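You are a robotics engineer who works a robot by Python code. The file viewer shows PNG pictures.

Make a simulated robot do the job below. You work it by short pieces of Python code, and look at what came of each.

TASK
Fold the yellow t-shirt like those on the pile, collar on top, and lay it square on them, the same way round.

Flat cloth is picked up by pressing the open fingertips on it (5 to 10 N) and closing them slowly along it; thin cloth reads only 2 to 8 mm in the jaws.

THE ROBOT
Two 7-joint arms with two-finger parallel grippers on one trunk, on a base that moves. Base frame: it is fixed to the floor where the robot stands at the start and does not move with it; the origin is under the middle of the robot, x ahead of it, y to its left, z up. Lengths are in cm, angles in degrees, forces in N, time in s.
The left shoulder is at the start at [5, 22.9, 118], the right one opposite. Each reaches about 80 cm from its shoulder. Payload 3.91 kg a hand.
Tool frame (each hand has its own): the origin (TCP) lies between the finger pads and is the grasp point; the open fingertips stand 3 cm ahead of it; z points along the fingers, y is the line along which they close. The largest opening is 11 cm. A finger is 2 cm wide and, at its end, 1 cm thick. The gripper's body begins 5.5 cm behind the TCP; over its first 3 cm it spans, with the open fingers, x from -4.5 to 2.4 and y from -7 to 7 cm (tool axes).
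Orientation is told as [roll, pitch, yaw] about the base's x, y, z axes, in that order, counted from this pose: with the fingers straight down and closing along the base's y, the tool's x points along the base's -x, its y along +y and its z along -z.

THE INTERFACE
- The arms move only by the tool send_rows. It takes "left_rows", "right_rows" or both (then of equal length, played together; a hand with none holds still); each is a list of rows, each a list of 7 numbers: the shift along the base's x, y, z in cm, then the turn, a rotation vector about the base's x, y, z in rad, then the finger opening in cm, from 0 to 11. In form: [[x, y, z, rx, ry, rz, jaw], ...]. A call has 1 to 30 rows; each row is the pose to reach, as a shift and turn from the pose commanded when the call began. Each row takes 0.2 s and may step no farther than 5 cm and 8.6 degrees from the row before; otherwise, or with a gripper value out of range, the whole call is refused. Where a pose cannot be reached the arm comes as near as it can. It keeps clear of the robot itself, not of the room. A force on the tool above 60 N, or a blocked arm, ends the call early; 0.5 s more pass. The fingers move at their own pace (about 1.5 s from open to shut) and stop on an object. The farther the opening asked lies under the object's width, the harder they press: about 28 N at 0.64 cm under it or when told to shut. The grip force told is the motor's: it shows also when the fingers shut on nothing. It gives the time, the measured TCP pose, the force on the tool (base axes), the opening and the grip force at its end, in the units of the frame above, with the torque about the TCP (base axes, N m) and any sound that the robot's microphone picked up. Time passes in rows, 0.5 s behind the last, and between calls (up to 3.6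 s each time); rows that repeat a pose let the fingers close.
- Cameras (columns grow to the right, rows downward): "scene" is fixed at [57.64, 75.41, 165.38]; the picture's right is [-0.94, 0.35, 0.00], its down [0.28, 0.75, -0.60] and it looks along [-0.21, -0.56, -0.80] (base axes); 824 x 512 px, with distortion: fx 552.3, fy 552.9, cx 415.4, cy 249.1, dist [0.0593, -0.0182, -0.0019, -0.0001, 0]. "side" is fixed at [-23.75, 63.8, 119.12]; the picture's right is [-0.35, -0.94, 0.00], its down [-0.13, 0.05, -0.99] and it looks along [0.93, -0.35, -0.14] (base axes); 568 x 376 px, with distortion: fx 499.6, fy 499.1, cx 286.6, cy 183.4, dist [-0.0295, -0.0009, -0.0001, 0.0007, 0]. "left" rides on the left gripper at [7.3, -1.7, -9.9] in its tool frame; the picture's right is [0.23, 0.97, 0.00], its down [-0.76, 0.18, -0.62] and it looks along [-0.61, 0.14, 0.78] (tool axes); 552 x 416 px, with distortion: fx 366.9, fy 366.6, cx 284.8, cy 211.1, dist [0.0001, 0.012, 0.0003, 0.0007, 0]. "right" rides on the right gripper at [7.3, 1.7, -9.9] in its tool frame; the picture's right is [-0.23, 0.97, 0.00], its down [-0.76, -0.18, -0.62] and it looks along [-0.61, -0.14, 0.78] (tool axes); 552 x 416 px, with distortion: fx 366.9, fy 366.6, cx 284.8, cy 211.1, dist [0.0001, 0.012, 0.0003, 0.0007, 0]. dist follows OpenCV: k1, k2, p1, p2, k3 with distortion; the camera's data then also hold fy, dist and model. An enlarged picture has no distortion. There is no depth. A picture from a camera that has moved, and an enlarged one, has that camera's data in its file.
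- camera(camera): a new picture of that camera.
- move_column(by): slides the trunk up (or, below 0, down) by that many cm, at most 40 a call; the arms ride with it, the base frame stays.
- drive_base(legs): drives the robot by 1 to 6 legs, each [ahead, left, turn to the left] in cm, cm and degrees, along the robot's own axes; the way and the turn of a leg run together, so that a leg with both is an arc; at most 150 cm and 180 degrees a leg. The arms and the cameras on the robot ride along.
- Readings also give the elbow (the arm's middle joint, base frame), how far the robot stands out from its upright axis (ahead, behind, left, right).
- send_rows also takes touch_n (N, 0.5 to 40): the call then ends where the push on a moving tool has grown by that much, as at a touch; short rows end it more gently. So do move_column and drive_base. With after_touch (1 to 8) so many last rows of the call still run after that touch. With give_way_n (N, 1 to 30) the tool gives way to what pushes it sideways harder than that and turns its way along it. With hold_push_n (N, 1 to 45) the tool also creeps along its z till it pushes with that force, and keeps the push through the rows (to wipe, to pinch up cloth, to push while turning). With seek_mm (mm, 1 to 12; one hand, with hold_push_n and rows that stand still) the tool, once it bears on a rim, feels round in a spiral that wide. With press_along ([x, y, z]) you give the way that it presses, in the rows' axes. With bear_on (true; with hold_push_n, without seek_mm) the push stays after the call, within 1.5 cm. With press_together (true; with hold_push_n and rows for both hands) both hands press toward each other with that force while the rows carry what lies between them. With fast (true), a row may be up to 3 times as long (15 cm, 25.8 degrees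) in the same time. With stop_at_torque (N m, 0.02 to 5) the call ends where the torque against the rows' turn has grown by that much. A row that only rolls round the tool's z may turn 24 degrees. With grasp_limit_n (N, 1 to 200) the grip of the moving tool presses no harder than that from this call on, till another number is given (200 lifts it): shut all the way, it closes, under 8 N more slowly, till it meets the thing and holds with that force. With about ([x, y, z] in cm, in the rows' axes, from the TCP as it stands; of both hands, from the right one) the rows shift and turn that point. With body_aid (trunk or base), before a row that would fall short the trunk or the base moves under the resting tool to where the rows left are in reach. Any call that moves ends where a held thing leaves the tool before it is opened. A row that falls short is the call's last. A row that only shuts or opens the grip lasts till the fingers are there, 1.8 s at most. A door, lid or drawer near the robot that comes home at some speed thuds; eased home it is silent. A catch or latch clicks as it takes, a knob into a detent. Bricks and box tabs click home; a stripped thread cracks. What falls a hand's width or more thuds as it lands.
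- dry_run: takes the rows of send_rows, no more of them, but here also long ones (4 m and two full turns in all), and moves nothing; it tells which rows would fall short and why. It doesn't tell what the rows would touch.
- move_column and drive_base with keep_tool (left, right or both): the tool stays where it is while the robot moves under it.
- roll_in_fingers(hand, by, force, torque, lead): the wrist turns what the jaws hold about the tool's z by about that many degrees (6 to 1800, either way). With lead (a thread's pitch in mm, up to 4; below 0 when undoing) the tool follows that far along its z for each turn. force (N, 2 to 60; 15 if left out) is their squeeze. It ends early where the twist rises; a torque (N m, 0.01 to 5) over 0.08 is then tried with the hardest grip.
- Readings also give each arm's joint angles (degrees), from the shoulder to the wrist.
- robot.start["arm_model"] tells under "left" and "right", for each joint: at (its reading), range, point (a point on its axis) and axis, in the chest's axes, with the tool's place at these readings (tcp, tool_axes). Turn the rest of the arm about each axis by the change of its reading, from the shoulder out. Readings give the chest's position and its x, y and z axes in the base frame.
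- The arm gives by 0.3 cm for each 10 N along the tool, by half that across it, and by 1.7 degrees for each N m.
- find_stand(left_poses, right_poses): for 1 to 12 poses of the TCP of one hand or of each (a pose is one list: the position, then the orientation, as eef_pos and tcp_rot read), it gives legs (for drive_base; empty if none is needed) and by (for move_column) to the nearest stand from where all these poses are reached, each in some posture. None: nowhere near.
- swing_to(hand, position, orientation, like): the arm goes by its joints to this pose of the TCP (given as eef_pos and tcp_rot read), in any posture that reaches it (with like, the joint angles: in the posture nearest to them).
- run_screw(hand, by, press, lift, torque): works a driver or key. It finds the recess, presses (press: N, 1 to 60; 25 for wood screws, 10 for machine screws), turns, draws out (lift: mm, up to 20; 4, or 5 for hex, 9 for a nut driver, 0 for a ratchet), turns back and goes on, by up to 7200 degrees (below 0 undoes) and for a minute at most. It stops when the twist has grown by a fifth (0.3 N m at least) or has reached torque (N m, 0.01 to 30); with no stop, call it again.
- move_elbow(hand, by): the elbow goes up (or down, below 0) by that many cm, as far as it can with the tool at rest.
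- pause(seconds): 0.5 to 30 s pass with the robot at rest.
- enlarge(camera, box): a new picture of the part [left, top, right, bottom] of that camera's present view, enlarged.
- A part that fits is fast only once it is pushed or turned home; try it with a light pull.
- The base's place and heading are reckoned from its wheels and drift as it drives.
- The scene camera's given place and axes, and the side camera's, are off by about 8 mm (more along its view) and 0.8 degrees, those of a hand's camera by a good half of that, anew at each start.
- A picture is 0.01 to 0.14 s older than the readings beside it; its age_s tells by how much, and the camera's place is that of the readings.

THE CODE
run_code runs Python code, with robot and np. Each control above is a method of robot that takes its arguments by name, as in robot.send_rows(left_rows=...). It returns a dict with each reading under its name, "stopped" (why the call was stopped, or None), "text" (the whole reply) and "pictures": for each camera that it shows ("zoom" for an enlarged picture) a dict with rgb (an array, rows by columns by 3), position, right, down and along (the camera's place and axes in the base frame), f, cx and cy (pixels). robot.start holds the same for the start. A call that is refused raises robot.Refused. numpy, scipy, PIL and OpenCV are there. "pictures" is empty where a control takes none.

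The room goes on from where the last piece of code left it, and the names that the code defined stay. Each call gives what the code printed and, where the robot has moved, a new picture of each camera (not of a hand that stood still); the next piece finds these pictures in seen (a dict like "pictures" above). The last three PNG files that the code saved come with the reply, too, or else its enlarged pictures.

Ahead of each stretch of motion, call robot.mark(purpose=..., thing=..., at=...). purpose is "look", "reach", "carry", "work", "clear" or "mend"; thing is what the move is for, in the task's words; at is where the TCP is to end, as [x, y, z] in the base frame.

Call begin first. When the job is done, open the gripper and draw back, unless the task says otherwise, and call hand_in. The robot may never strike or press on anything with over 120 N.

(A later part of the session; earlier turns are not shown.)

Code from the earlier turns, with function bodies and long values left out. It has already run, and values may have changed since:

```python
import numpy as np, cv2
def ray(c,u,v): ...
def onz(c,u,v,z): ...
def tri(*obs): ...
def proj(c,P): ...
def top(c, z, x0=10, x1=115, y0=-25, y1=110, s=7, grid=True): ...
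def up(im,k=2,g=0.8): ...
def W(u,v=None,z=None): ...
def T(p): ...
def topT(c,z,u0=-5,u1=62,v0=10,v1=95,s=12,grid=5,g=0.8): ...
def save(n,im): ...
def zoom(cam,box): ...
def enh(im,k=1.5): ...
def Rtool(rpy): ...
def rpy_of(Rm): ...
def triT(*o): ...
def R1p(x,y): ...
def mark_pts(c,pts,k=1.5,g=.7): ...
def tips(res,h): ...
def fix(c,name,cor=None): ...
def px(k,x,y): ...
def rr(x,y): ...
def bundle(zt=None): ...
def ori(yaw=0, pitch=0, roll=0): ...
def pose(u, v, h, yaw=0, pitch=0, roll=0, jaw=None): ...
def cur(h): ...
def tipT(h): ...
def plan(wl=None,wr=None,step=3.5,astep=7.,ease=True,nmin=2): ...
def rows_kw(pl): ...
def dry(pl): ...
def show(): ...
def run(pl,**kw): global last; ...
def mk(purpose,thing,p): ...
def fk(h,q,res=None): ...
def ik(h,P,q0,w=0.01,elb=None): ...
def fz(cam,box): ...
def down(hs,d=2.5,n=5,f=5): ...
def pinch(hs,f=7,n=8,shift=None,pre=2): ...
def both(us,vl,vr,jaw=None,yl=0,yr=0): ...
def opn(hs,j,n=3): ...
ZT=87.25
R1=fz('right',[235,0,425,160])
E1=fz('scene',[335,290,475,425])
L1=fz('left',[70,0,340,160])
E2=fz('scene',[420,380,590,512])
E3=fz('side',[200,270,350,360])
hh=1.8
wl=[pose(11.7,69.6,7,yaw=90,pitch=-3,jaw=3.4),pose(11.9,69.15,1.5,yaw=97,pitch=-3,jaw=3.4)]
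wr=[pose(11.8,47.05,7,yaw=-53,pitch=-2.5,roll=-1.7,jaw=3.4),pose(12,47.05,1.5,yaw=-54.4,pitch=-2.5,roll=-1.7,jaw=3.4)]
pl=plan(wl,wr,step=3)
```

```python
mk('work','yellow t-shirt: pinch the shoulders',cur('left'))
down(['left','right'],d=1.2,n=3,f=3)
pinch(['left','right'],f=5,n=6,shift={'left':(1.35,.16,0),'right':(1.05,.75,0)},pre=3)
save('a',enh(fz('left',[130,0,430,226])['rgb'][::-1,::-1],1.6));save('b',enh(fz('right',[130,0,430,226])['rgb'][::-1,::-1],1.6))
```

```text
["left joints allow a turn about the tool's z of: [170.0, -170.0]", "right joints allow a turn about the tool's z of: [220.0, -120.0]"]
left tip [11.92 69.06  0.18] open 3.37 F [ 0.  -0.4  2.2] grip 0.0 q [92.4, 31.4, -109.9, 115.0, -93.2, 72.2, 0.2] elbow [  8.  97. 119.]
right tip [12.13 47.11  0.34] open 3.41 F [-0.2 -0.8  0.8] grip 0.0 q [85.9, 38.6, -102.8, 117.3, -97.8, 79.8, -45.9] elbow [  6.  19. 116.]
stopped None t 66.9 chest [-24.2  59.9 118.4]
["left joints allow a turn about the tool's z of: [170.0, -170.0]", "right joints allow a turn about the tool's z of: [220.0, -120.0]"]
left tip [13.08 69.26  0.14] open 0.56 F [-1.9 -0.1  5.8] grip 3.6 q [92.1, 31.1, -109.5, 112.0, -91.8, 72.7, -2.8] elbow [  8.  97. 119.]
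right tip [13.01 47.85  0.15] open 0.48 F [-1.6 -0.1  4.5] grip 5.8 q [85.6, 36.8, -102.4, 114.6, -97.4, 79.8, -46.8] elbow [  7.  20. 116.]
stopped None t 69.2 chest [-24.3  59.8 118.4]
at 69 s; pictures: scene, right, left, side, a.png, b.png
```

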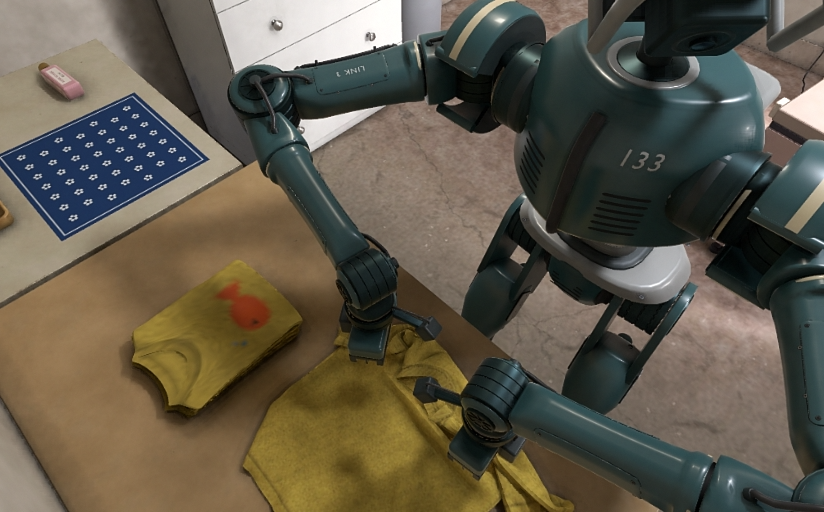

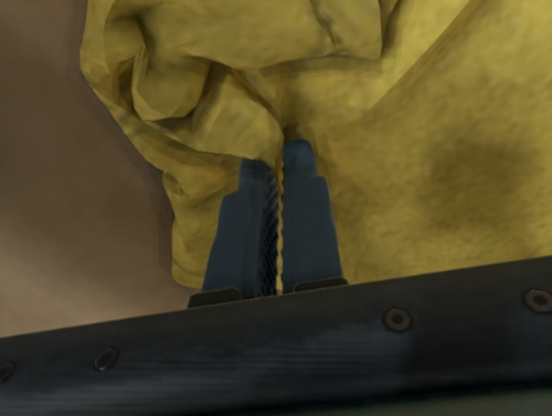

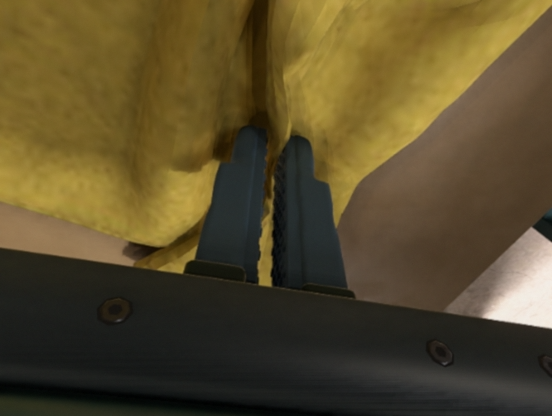

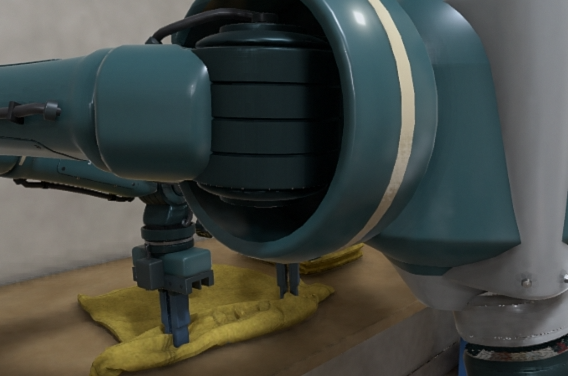

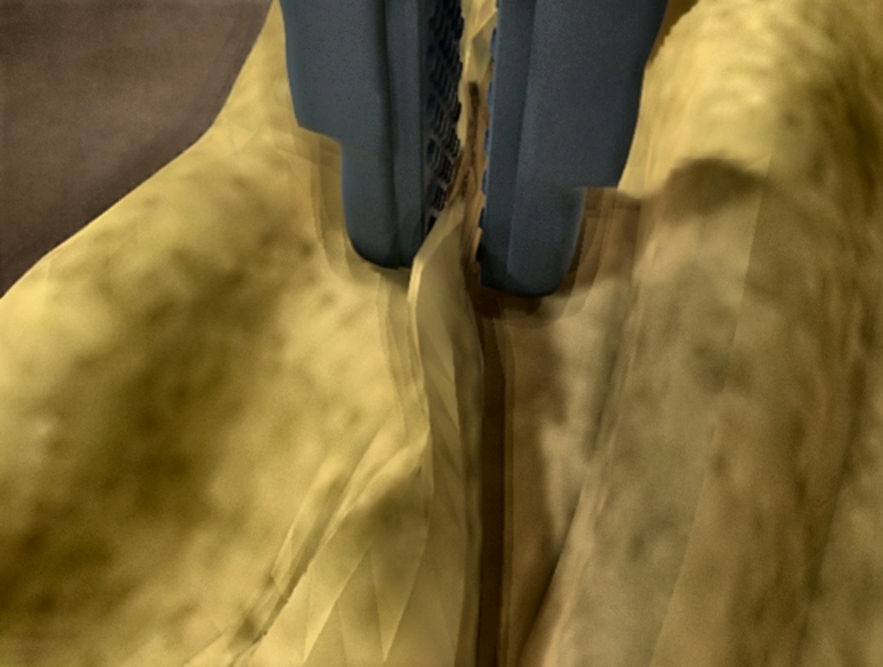

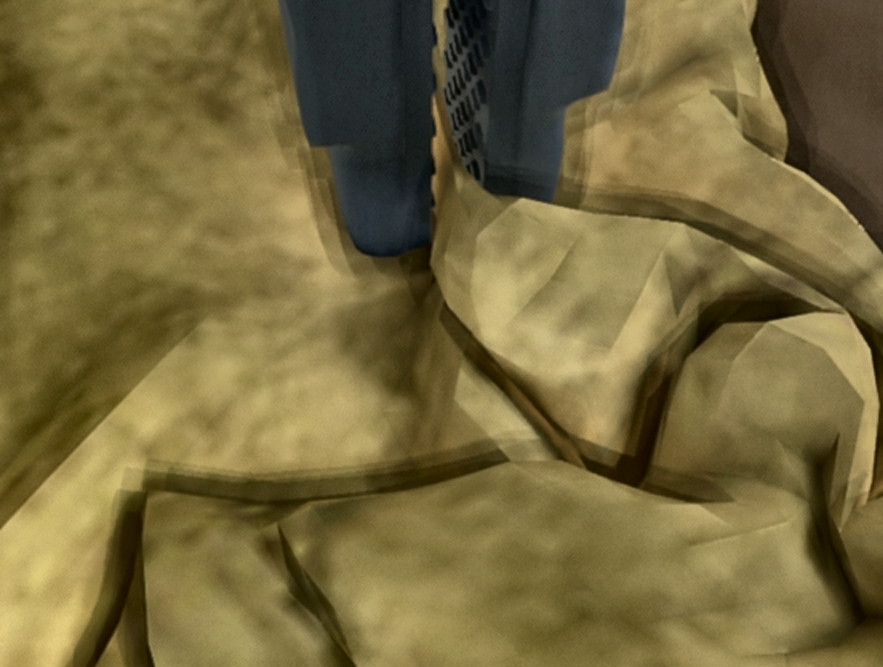

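```python
wl=[pose(13,69.6,4,yaw=96,pitch=-2),pose(13.5,73,16,yaw=90,pitch=3)];wr=[pose(13,47.7,4,yaw=-58,pitch=-2),pose(13.5,46.5,16,yaw=-90,pitch=3)]
mk('work','yellow t-shirt: lift by the shoulders',wl[-1])
pl=plan(wl,wr,step=2);dry(pl);run(pl);show()
save('a',up(fz('scene',[230,220,600,512])['rgb'],1.6))
```

```text
10 rows: every row is in reach
["left joints allow a turn about the tool's z of: [160.0, -200.0]", "right joints allow a turn about the tool's z of: [200.0, -160.0]"]
left tip [13.76 72.98 15.95] open 0.29 F [ 0.3 -2.5 -0.3] grip 27.5 q [108.4, 41.2, -97.2, 120.1, -78.8, 87.0, -12.4] elbow [  4. 102. 126.]
right tip [13.64 46.6  15.77] open 0.25 F [-0.9  1.9 -0.6] grip 27.9 q [101.2, 42.5, -89.3, 120.6, -81.7, 92.1, -11.5] elbow [  5.  18. 123.]
stopped None t 71.8 chest [-24.2  59.9 118.4]
at 72 s; pictures: scene, right, left, side, a.png
```

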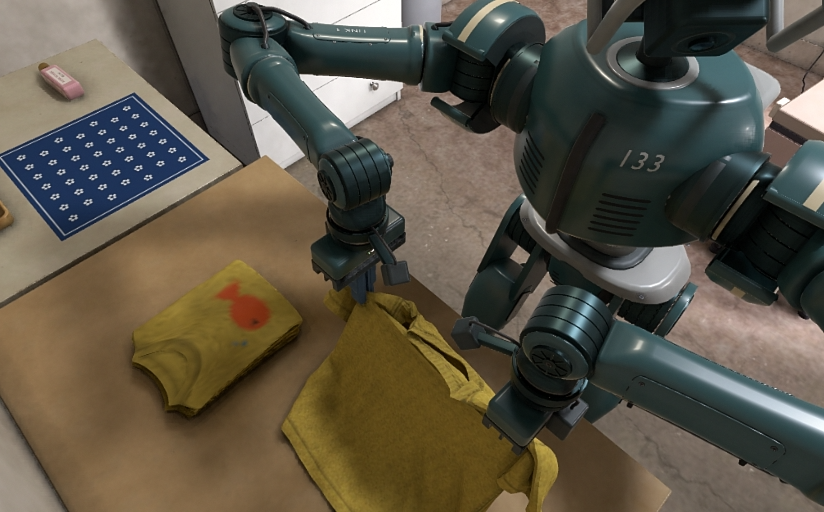

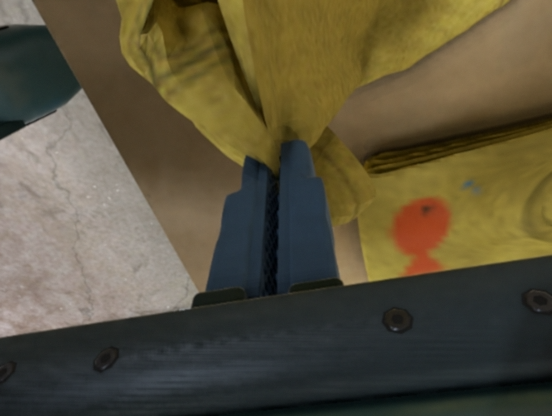

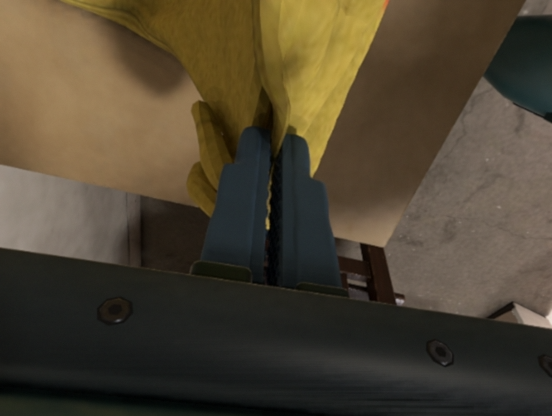

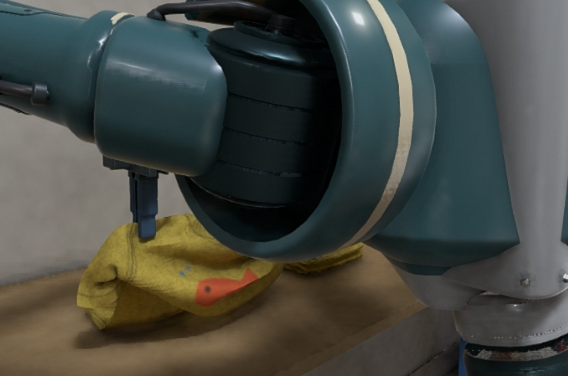

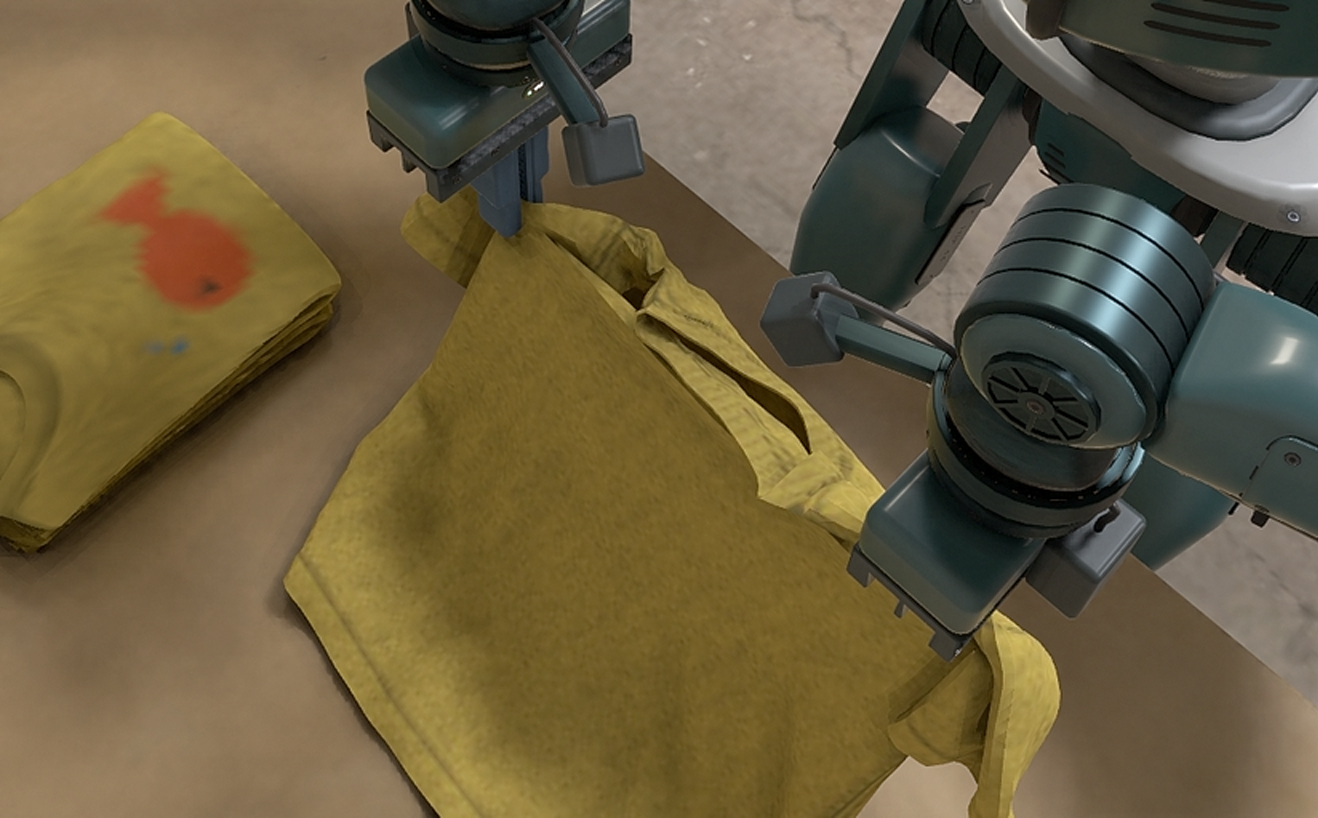

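```python
save('a',enh(fz('side',[60,195,300,355])['rgb'],2.2));save('b',enh(fz('scene',[320,260,520,420])['rgb'],1.6))
save('c',topT(fz('scene',[230,220,600,512]),ZT+.5,0,45,38,88,18))
```

```text
at 72 s; pictures: a.png, b.png, c.png
```

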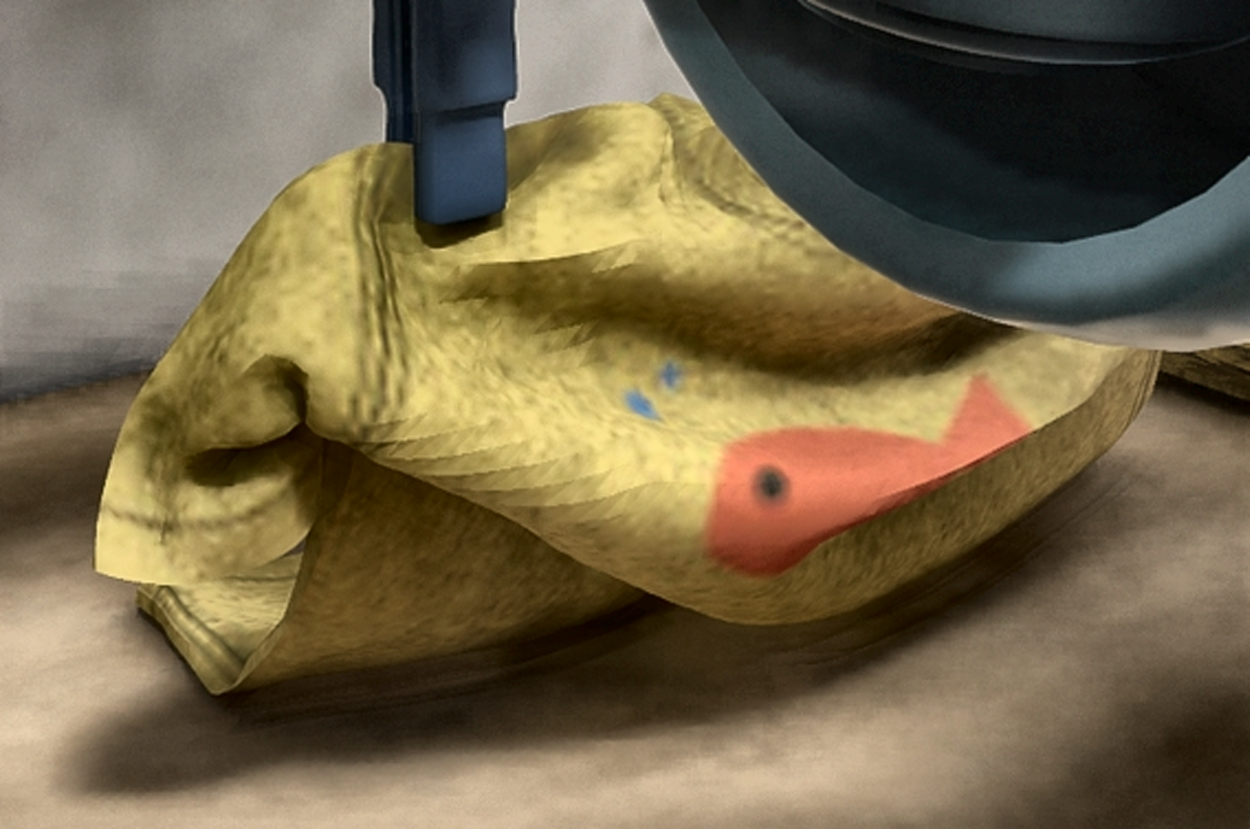

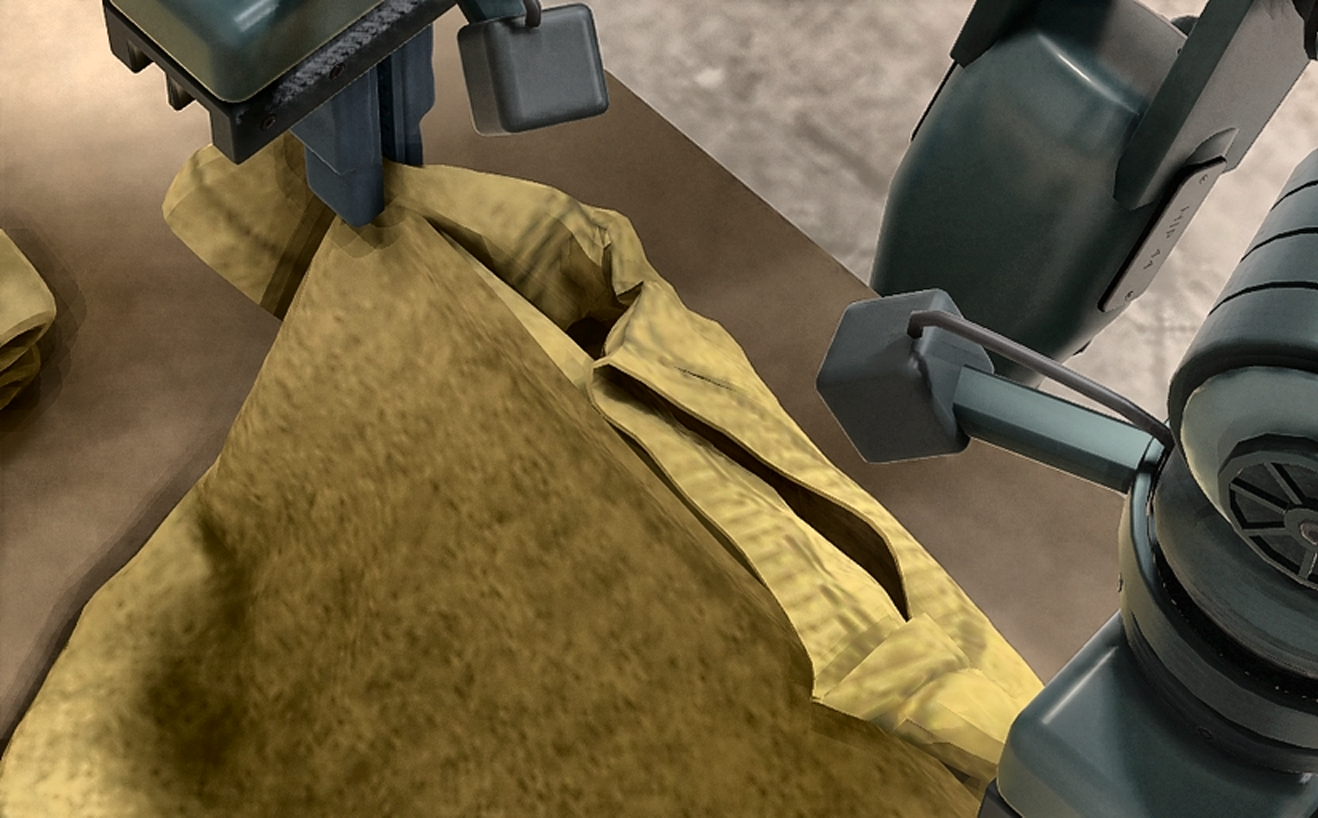

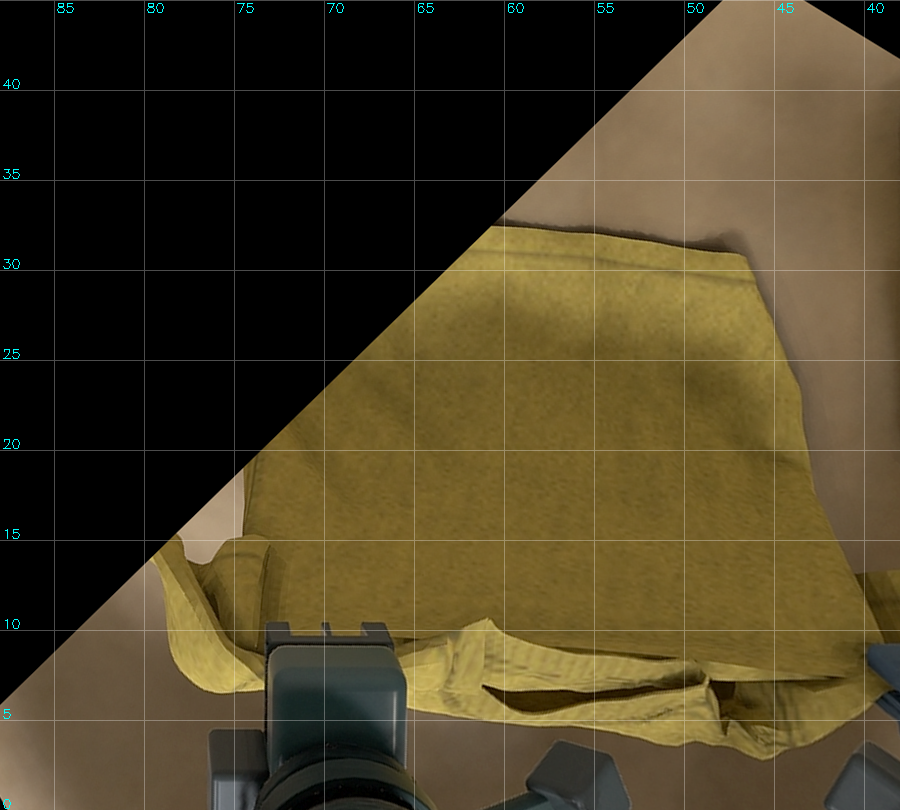

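```python
wl,wr=both([(22,30,12),(34,31,22),(39,25,25),(33,16,18),(22,7,8),(15,2.5,2)],74.8,51.2,yl=90,yr=-90)
pl=plan(wl[:2],wr[:2],step=2.8);dry(plan(wl,wr,step=2.8))
mk('mend','yellow t-shirt: free the hem corner',wl[1])
run(pl);show()
save('a',up(fz('side',[40,150,340,350])['rgb'],2))
```

```text
26 rows: every row is in reach
["left joints allow a turn about the tool's z of: [130.0, -210.0]", "right joints allow a turn about the tool's z of: [210.0, -130.0]"]
left tip [33.86 74.93 30.99] open 0.28 F [ 0.   0.5 -0.6] grip 27.9 q [116.7, 28.8, -93.3, 77.5, -85.8, 89.7, -41.4] elbow [  6.  96. 130.]
right tip [34.07 51.1  31.03] open 0.24 F [-0.2  1.2  0.1] grip 28.5 q [112.6, 19.7, -86.8, 72.3, -90.3, 93.6, -37.2] elbow [  8.  29. 130.]
stopped None t 75.1 chest [-24.2  59.8 118.1]
at 75 s; pictures: scene, right, left, side, a.png
```

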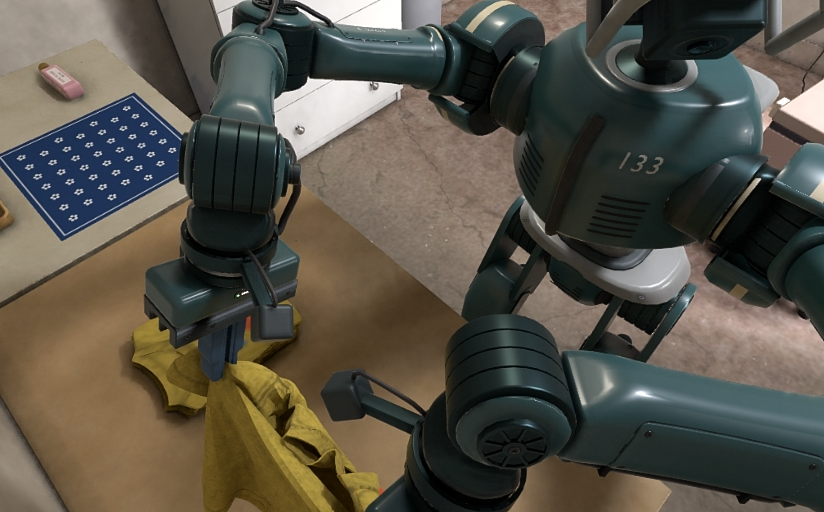

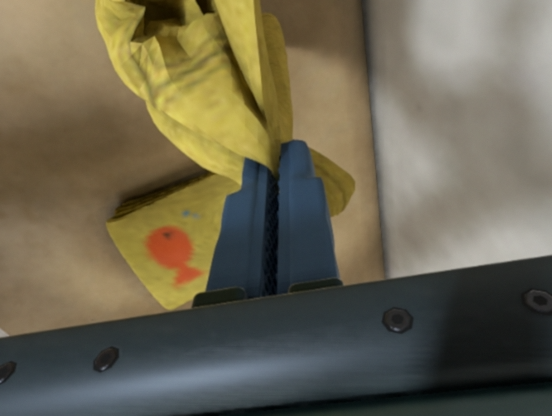

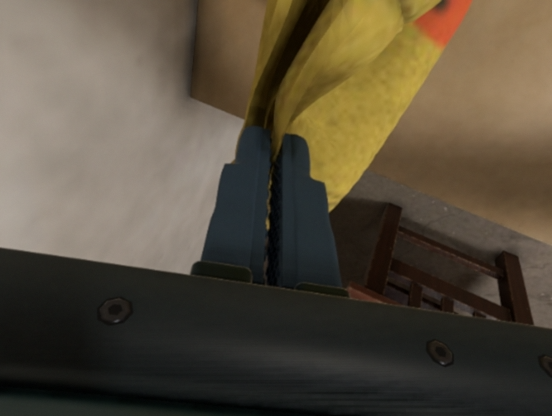

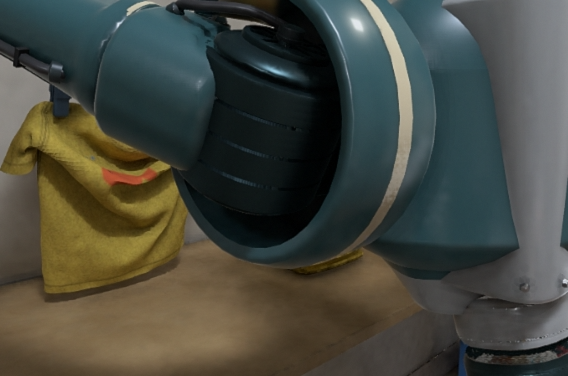

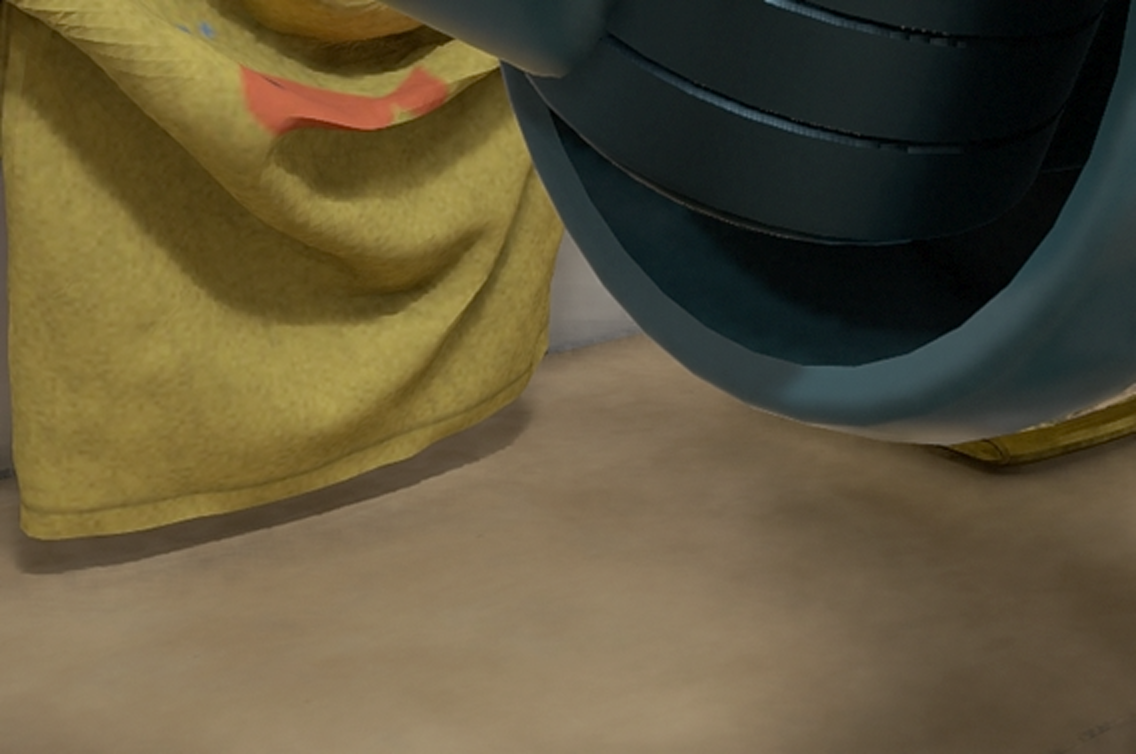

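```python
wl,wr=both([(35,28.5,22),(30,21,18),(20,10.5,9),(11,2.8,2)],74.8,51.2,yl=90,yr=-90)
mk('mend','yellow t-shirt: lay the hem flat',wl[-1])
run(plan(wl,wr,step=2.8))
opn(['left','right'],3,2)
wl=[pose(11,74.8,8,yaw=88,pitch=2,jaw=4),pose(26,78,17,yaw=20,pitch=5,jaw=4)];wr=[pose(11,51.2,8,yaw=-88,pitch=2,jaw=4),pose(26,48,17,yaw=-20,pitch=5,jaw=4)]
mk('reach','yellow t-shirt hem corners',wl[-1])
pl=plan(wl,wr);dry(pl);run(pl);show()
def comp(cams,h=.5,**kw):
    return np.concatenate([topT(c,ZT+h,**kw) for c in cams],1)
save('a',comp([fix(seen['left'],'left') if 0 else fz('left',[0,0,552,416]),fz('right',[0,0,552,416])],u0=15,u1=55,v0=38,v1=90,s=14))
```

```text
["left joints allow a turn about the tool's z of: [160.0, -180.0]", "right joints allow a turn about the tool's z of: [170.0, -170.0]"]
["left joints allow a turn about the tool's z of: [160.0, -180.0]", "right joints allow a turn about the tool's z of: [170.0, -170.0]"]
16 rows: every row is in reach
["left joints allow a turn about the tool's z of: [60.0, -280.0]", "right joints allow a turn about the tool's z of: [270.0, -70.0]"]
left tip [26.08 78.11 16.87] open 3.98 F [-0.4 -0.2 -0.2] grip 0.1 q [105.1, 39.7, -96.5, 94.4, -82.5, 89.5, -105.9] elbow [  5. 101. 124.]
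right tip [26.  47.9 17. ] open 3.98 F [-0.4 -0.1  0.1] grip 0.1 q [99.4, 31.3, -88.5, 91.8, -85.9, 93.5, -99.2] elbow [  8.  22. 123.]
stopped None t 83.3 chest [-24.3  59.9 118.1]
at 83 s; pictures: scene, right, left, side, a.png
```

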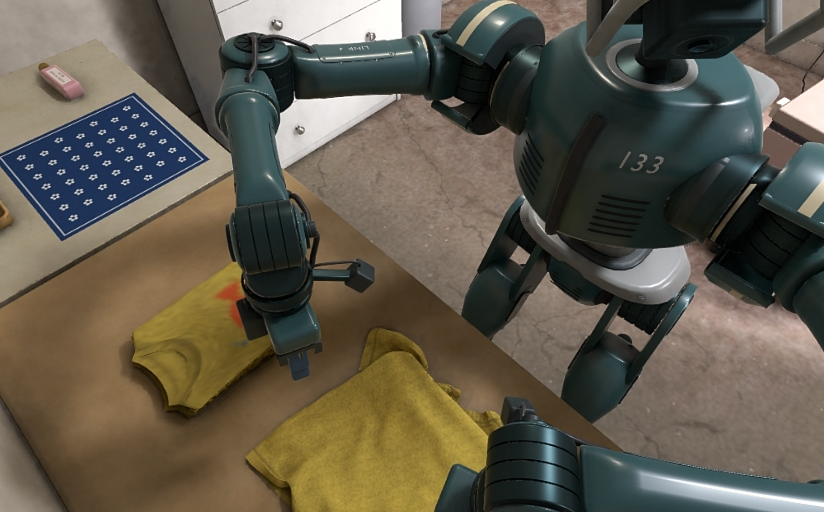

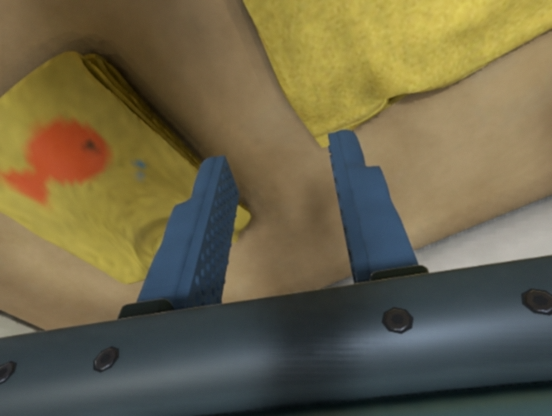

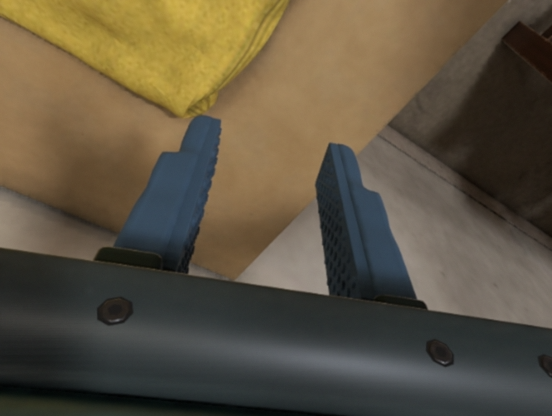

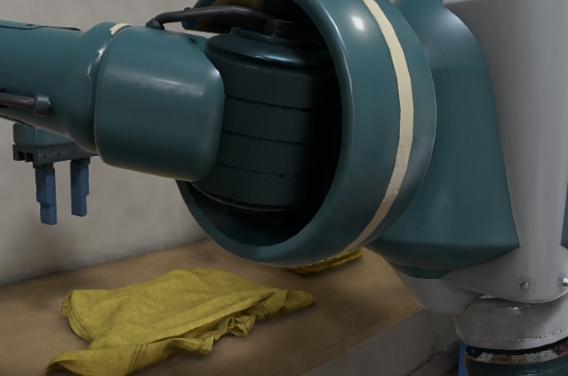

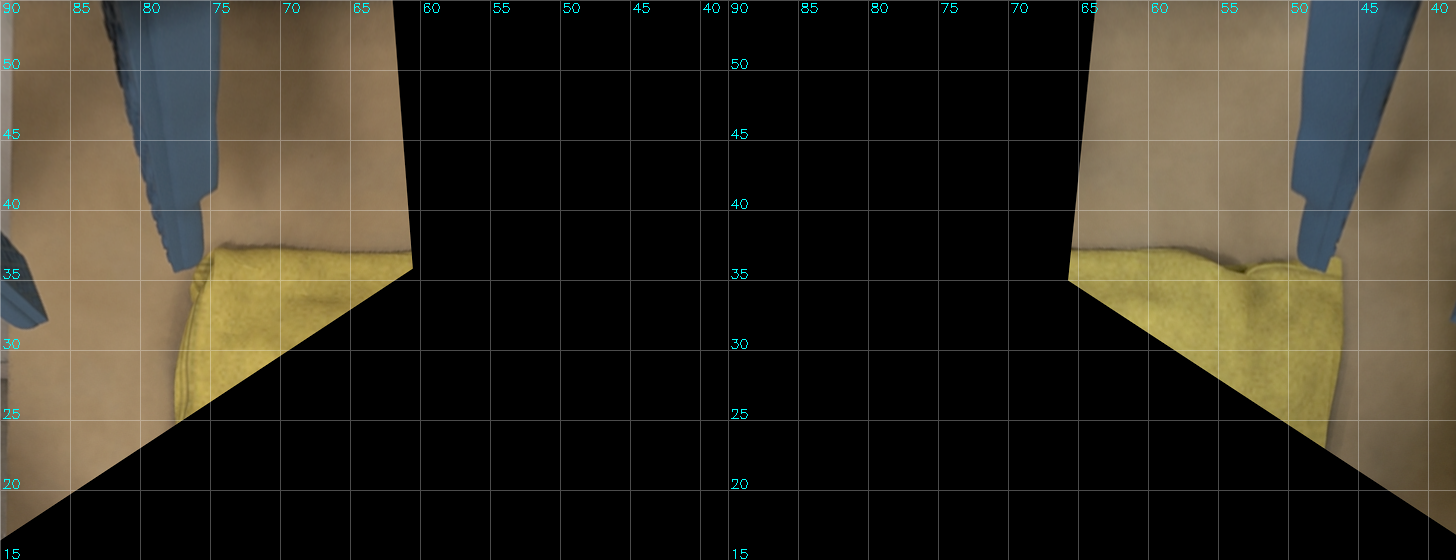

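```python
L1=fz('left',[130,0,310,136]);E3=fz('side',[45,270,165,360]);E1=fz('scene',[230,410,350,512])
save('a',np.concatenate([enh(L1['rgb'][::-1,::-1],1.6),topT(L1,ZT+.6,27,40,66,81.75,56.07,grid=1)[:,:883]],0));save('b',enh(E3['rgb'],2));save('c',topT(E1,ZT+.6,27,42,42,60,50,grid=1))
```

```text
at 83 s; pictures: a.png, b.png, c.png
```

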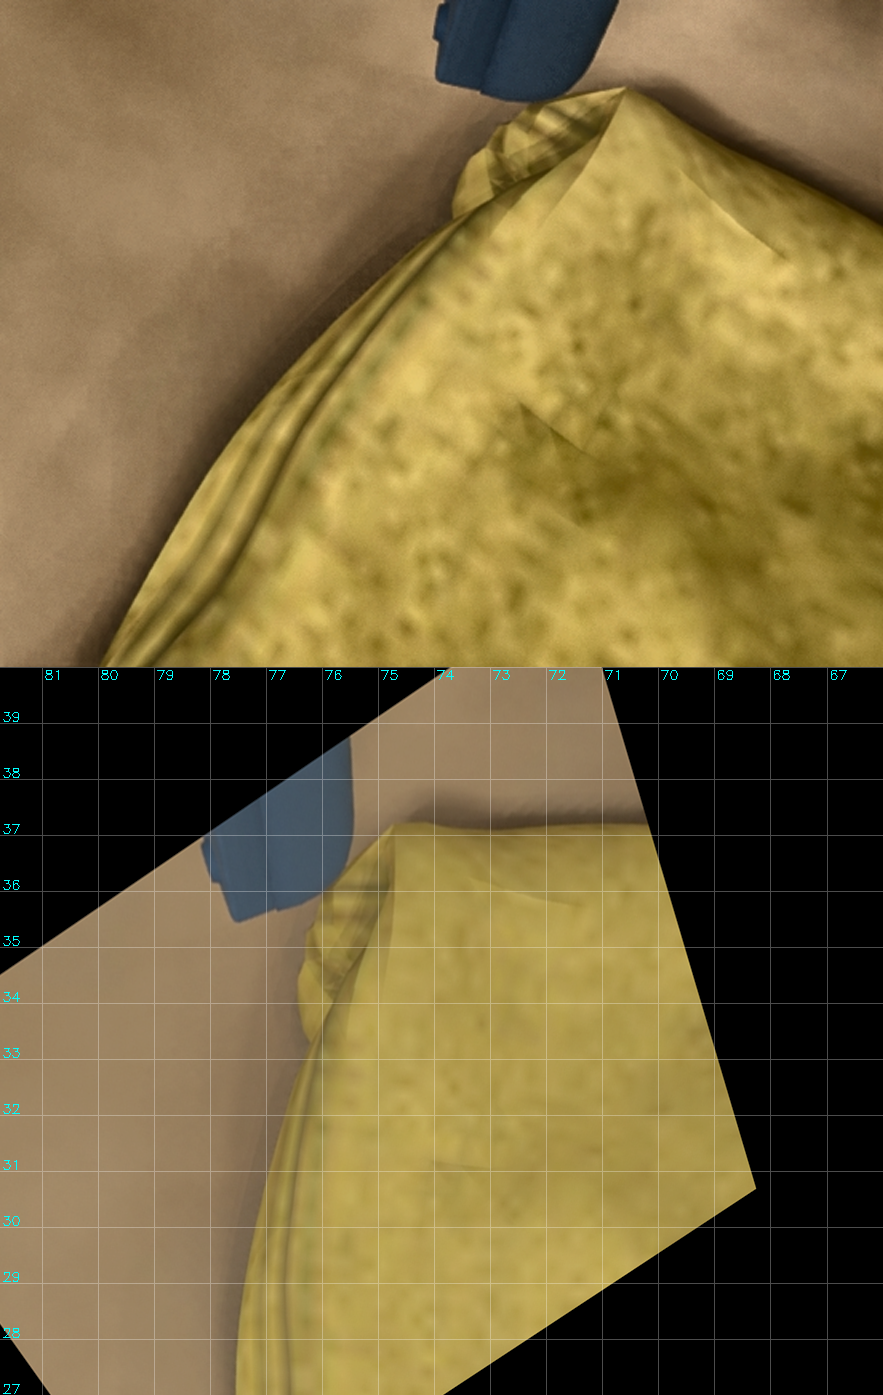

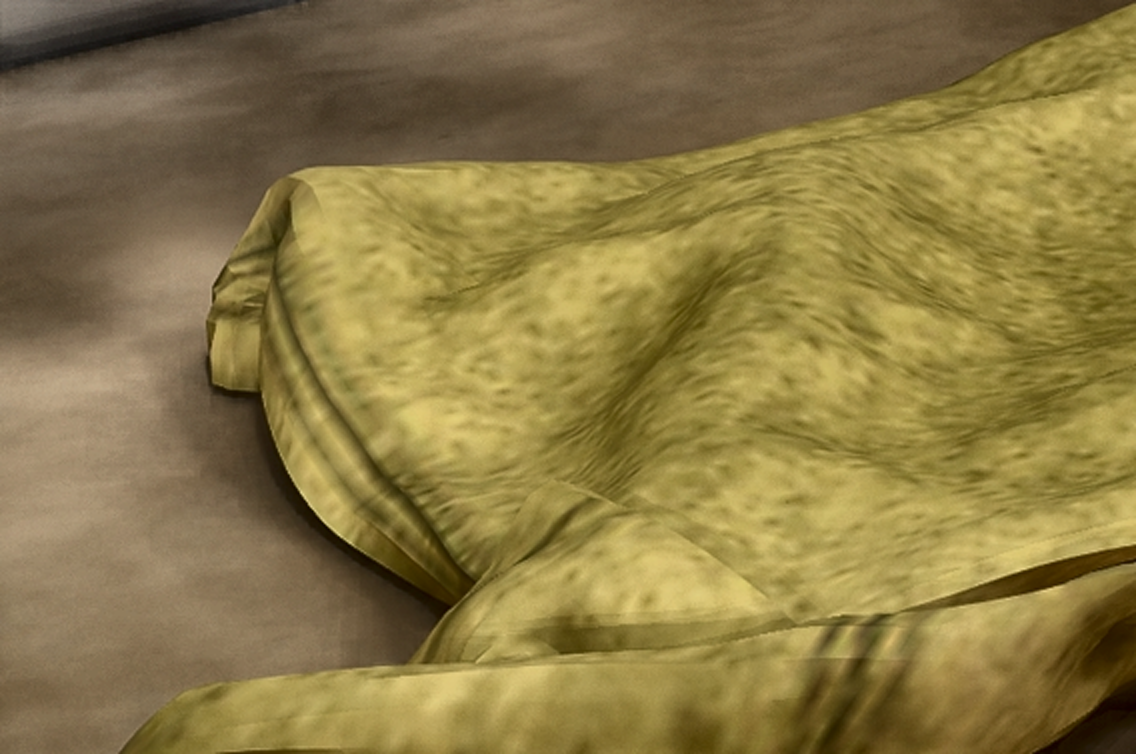

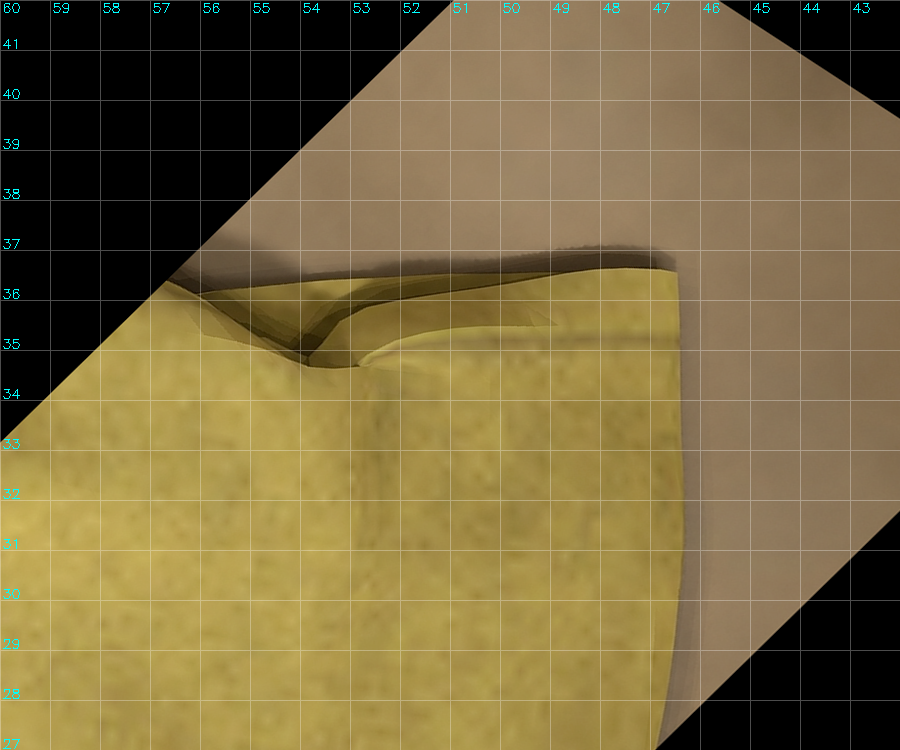

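```python
E3=fz('side',[35,260,330,376]);E1=fz('scene',[340,310,540,460]);E4=fz('side',[150,275,320,365])
save('a',enh(E3['rgb'],2.4));save('b',enh(E1['rgb'],1.6));save('c',enh(E4['rgb'],2.2))
```

```text
at 83 s; pictures: a.png, b.png, c.png
```

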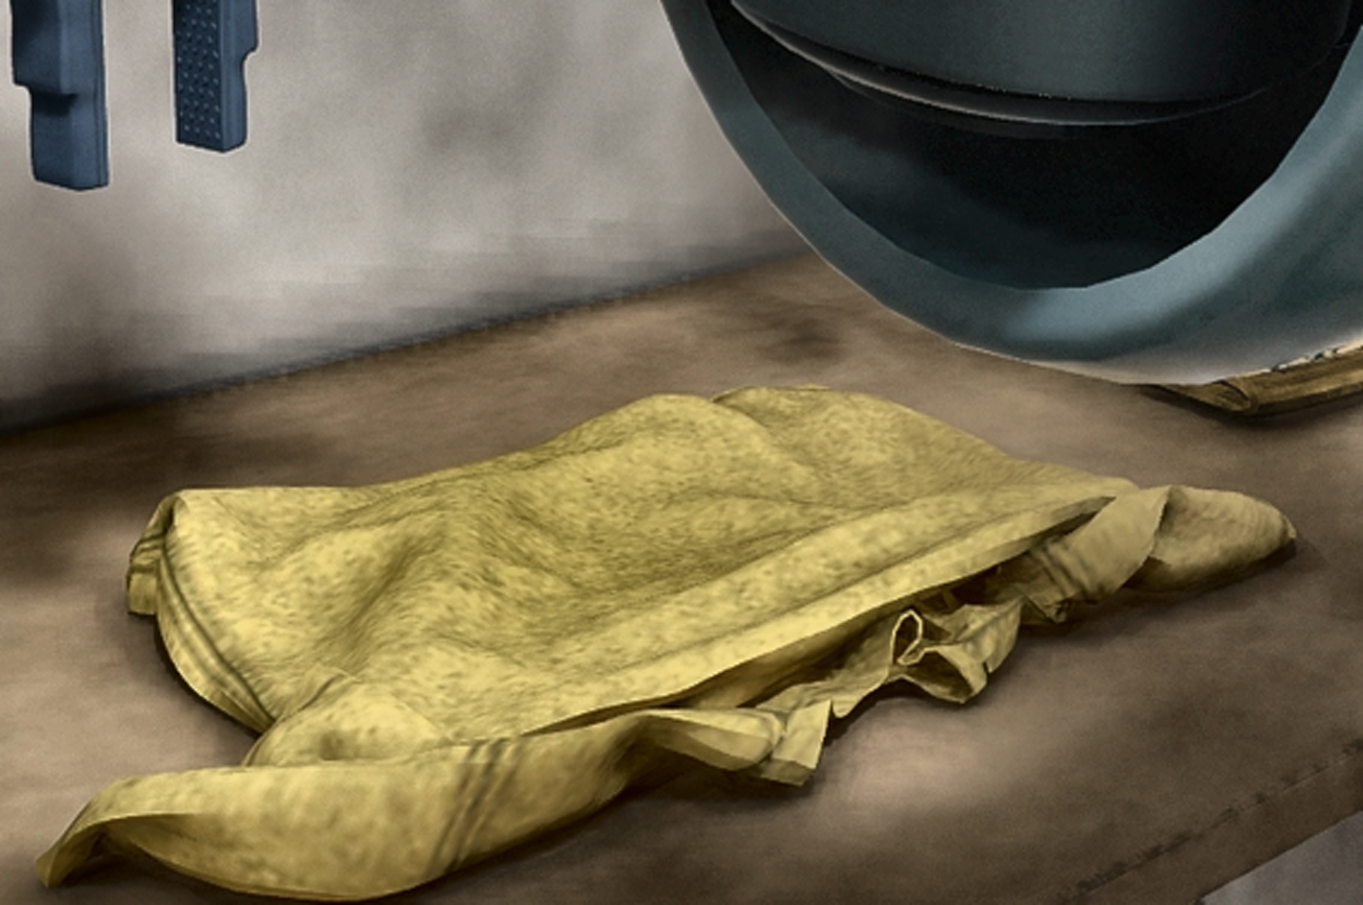

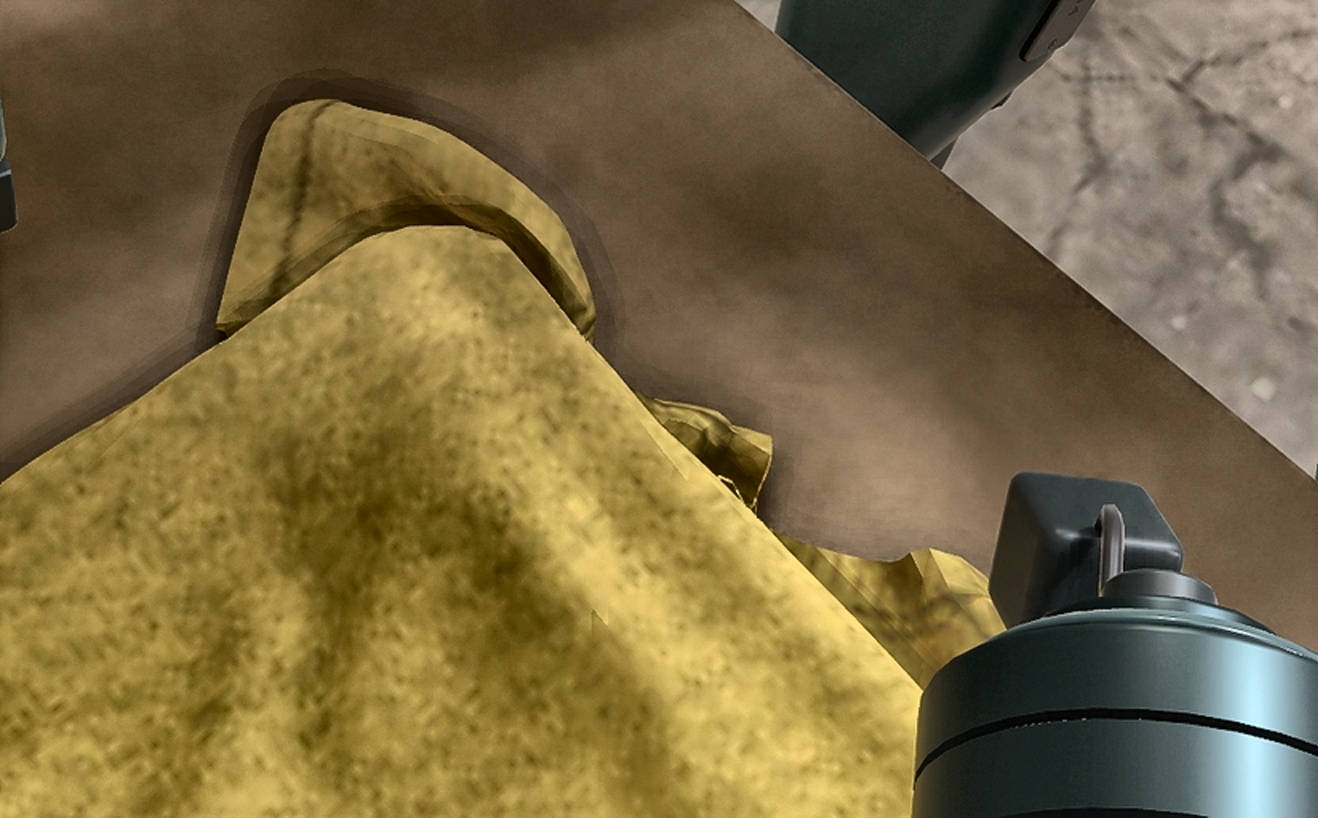

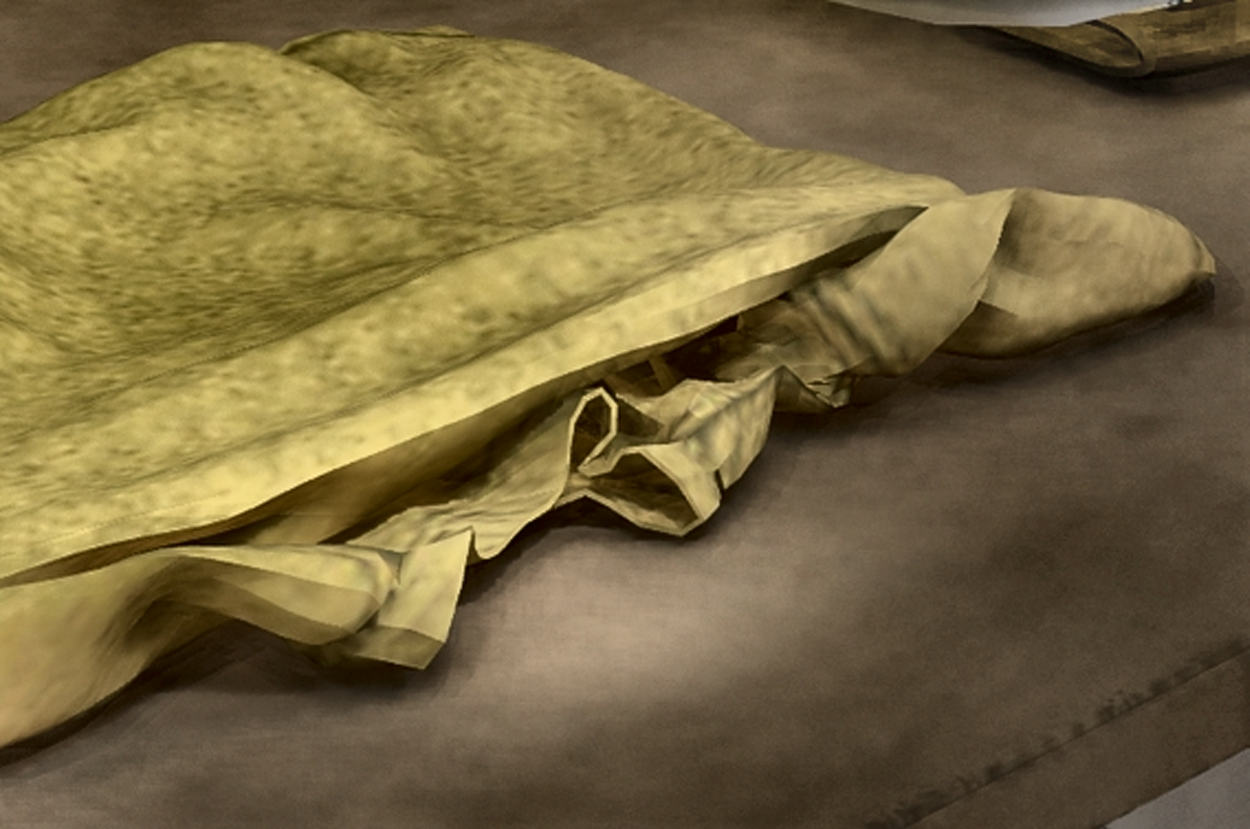

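```python
wl=[pose(5,79,15,yaw=45,jaw=4)];wr=[pose(4,48,15,yaw=-40,jaw=4)]
mk('reach','yellow t-shirt shoulders',wl[-1])
pl=plan(wl,wr);dry(pl);run(pl);show()
R1=fz('right',[220,0,480,196]);L1=fz('left',[40,0,380,256]);E1=fz('scene',[350,315,590,512])
save('a',np.concatenate([enh(R1['rgb'][::-1,::-1],1.7),enh(L1['rgb'][::-1,::-1],1.7)],0));save('b',enh(E1['rgb'],1.6))
hh=1
save('c',np.concatenate([np.concatenate([topT(R1,ZT+hh,4,22,42,64,28,grid=2),topT(E1,ZT+hh,4,22,42,64,28,grid=2)],1),np.concatenate([topT(L1,ZT+hh,4,22,64,86,28,grid=2),topT(E1,ZT+hh,4,22,64,86,28,grid=2)],1)],0))
```

```text
8 rows: every row is in reach
["left joints allow a turn about the tool's z of: [120.0, -230.0]", "right joints allow a turn about the tool's z of: [220.0, -130.0]"]
left tip [ 4.76 79.04 15.  ] open 3.98 F [-0.1  0.5 -0.6] grip 0.0 q [109.7, 58.3, -95.7, 138.9, -75.2, 89.5, -55.2] elbow [ -2. 108. 124.]
right tip [ 3.97 47.95 14.9 ] open 3.98 F [ 0.3 -0.9 -1. ] grip 0.1 q [102.2, 41.6, -87.6, 136.7, -76.4, 90.7, -44.4] elbow [  5.  18. 123.]
stopped None t 85.3 chest [-24.2  60.  118.1]
at 85 s; pictures: scene, right, left, side, a.png, b.png, c.png
```

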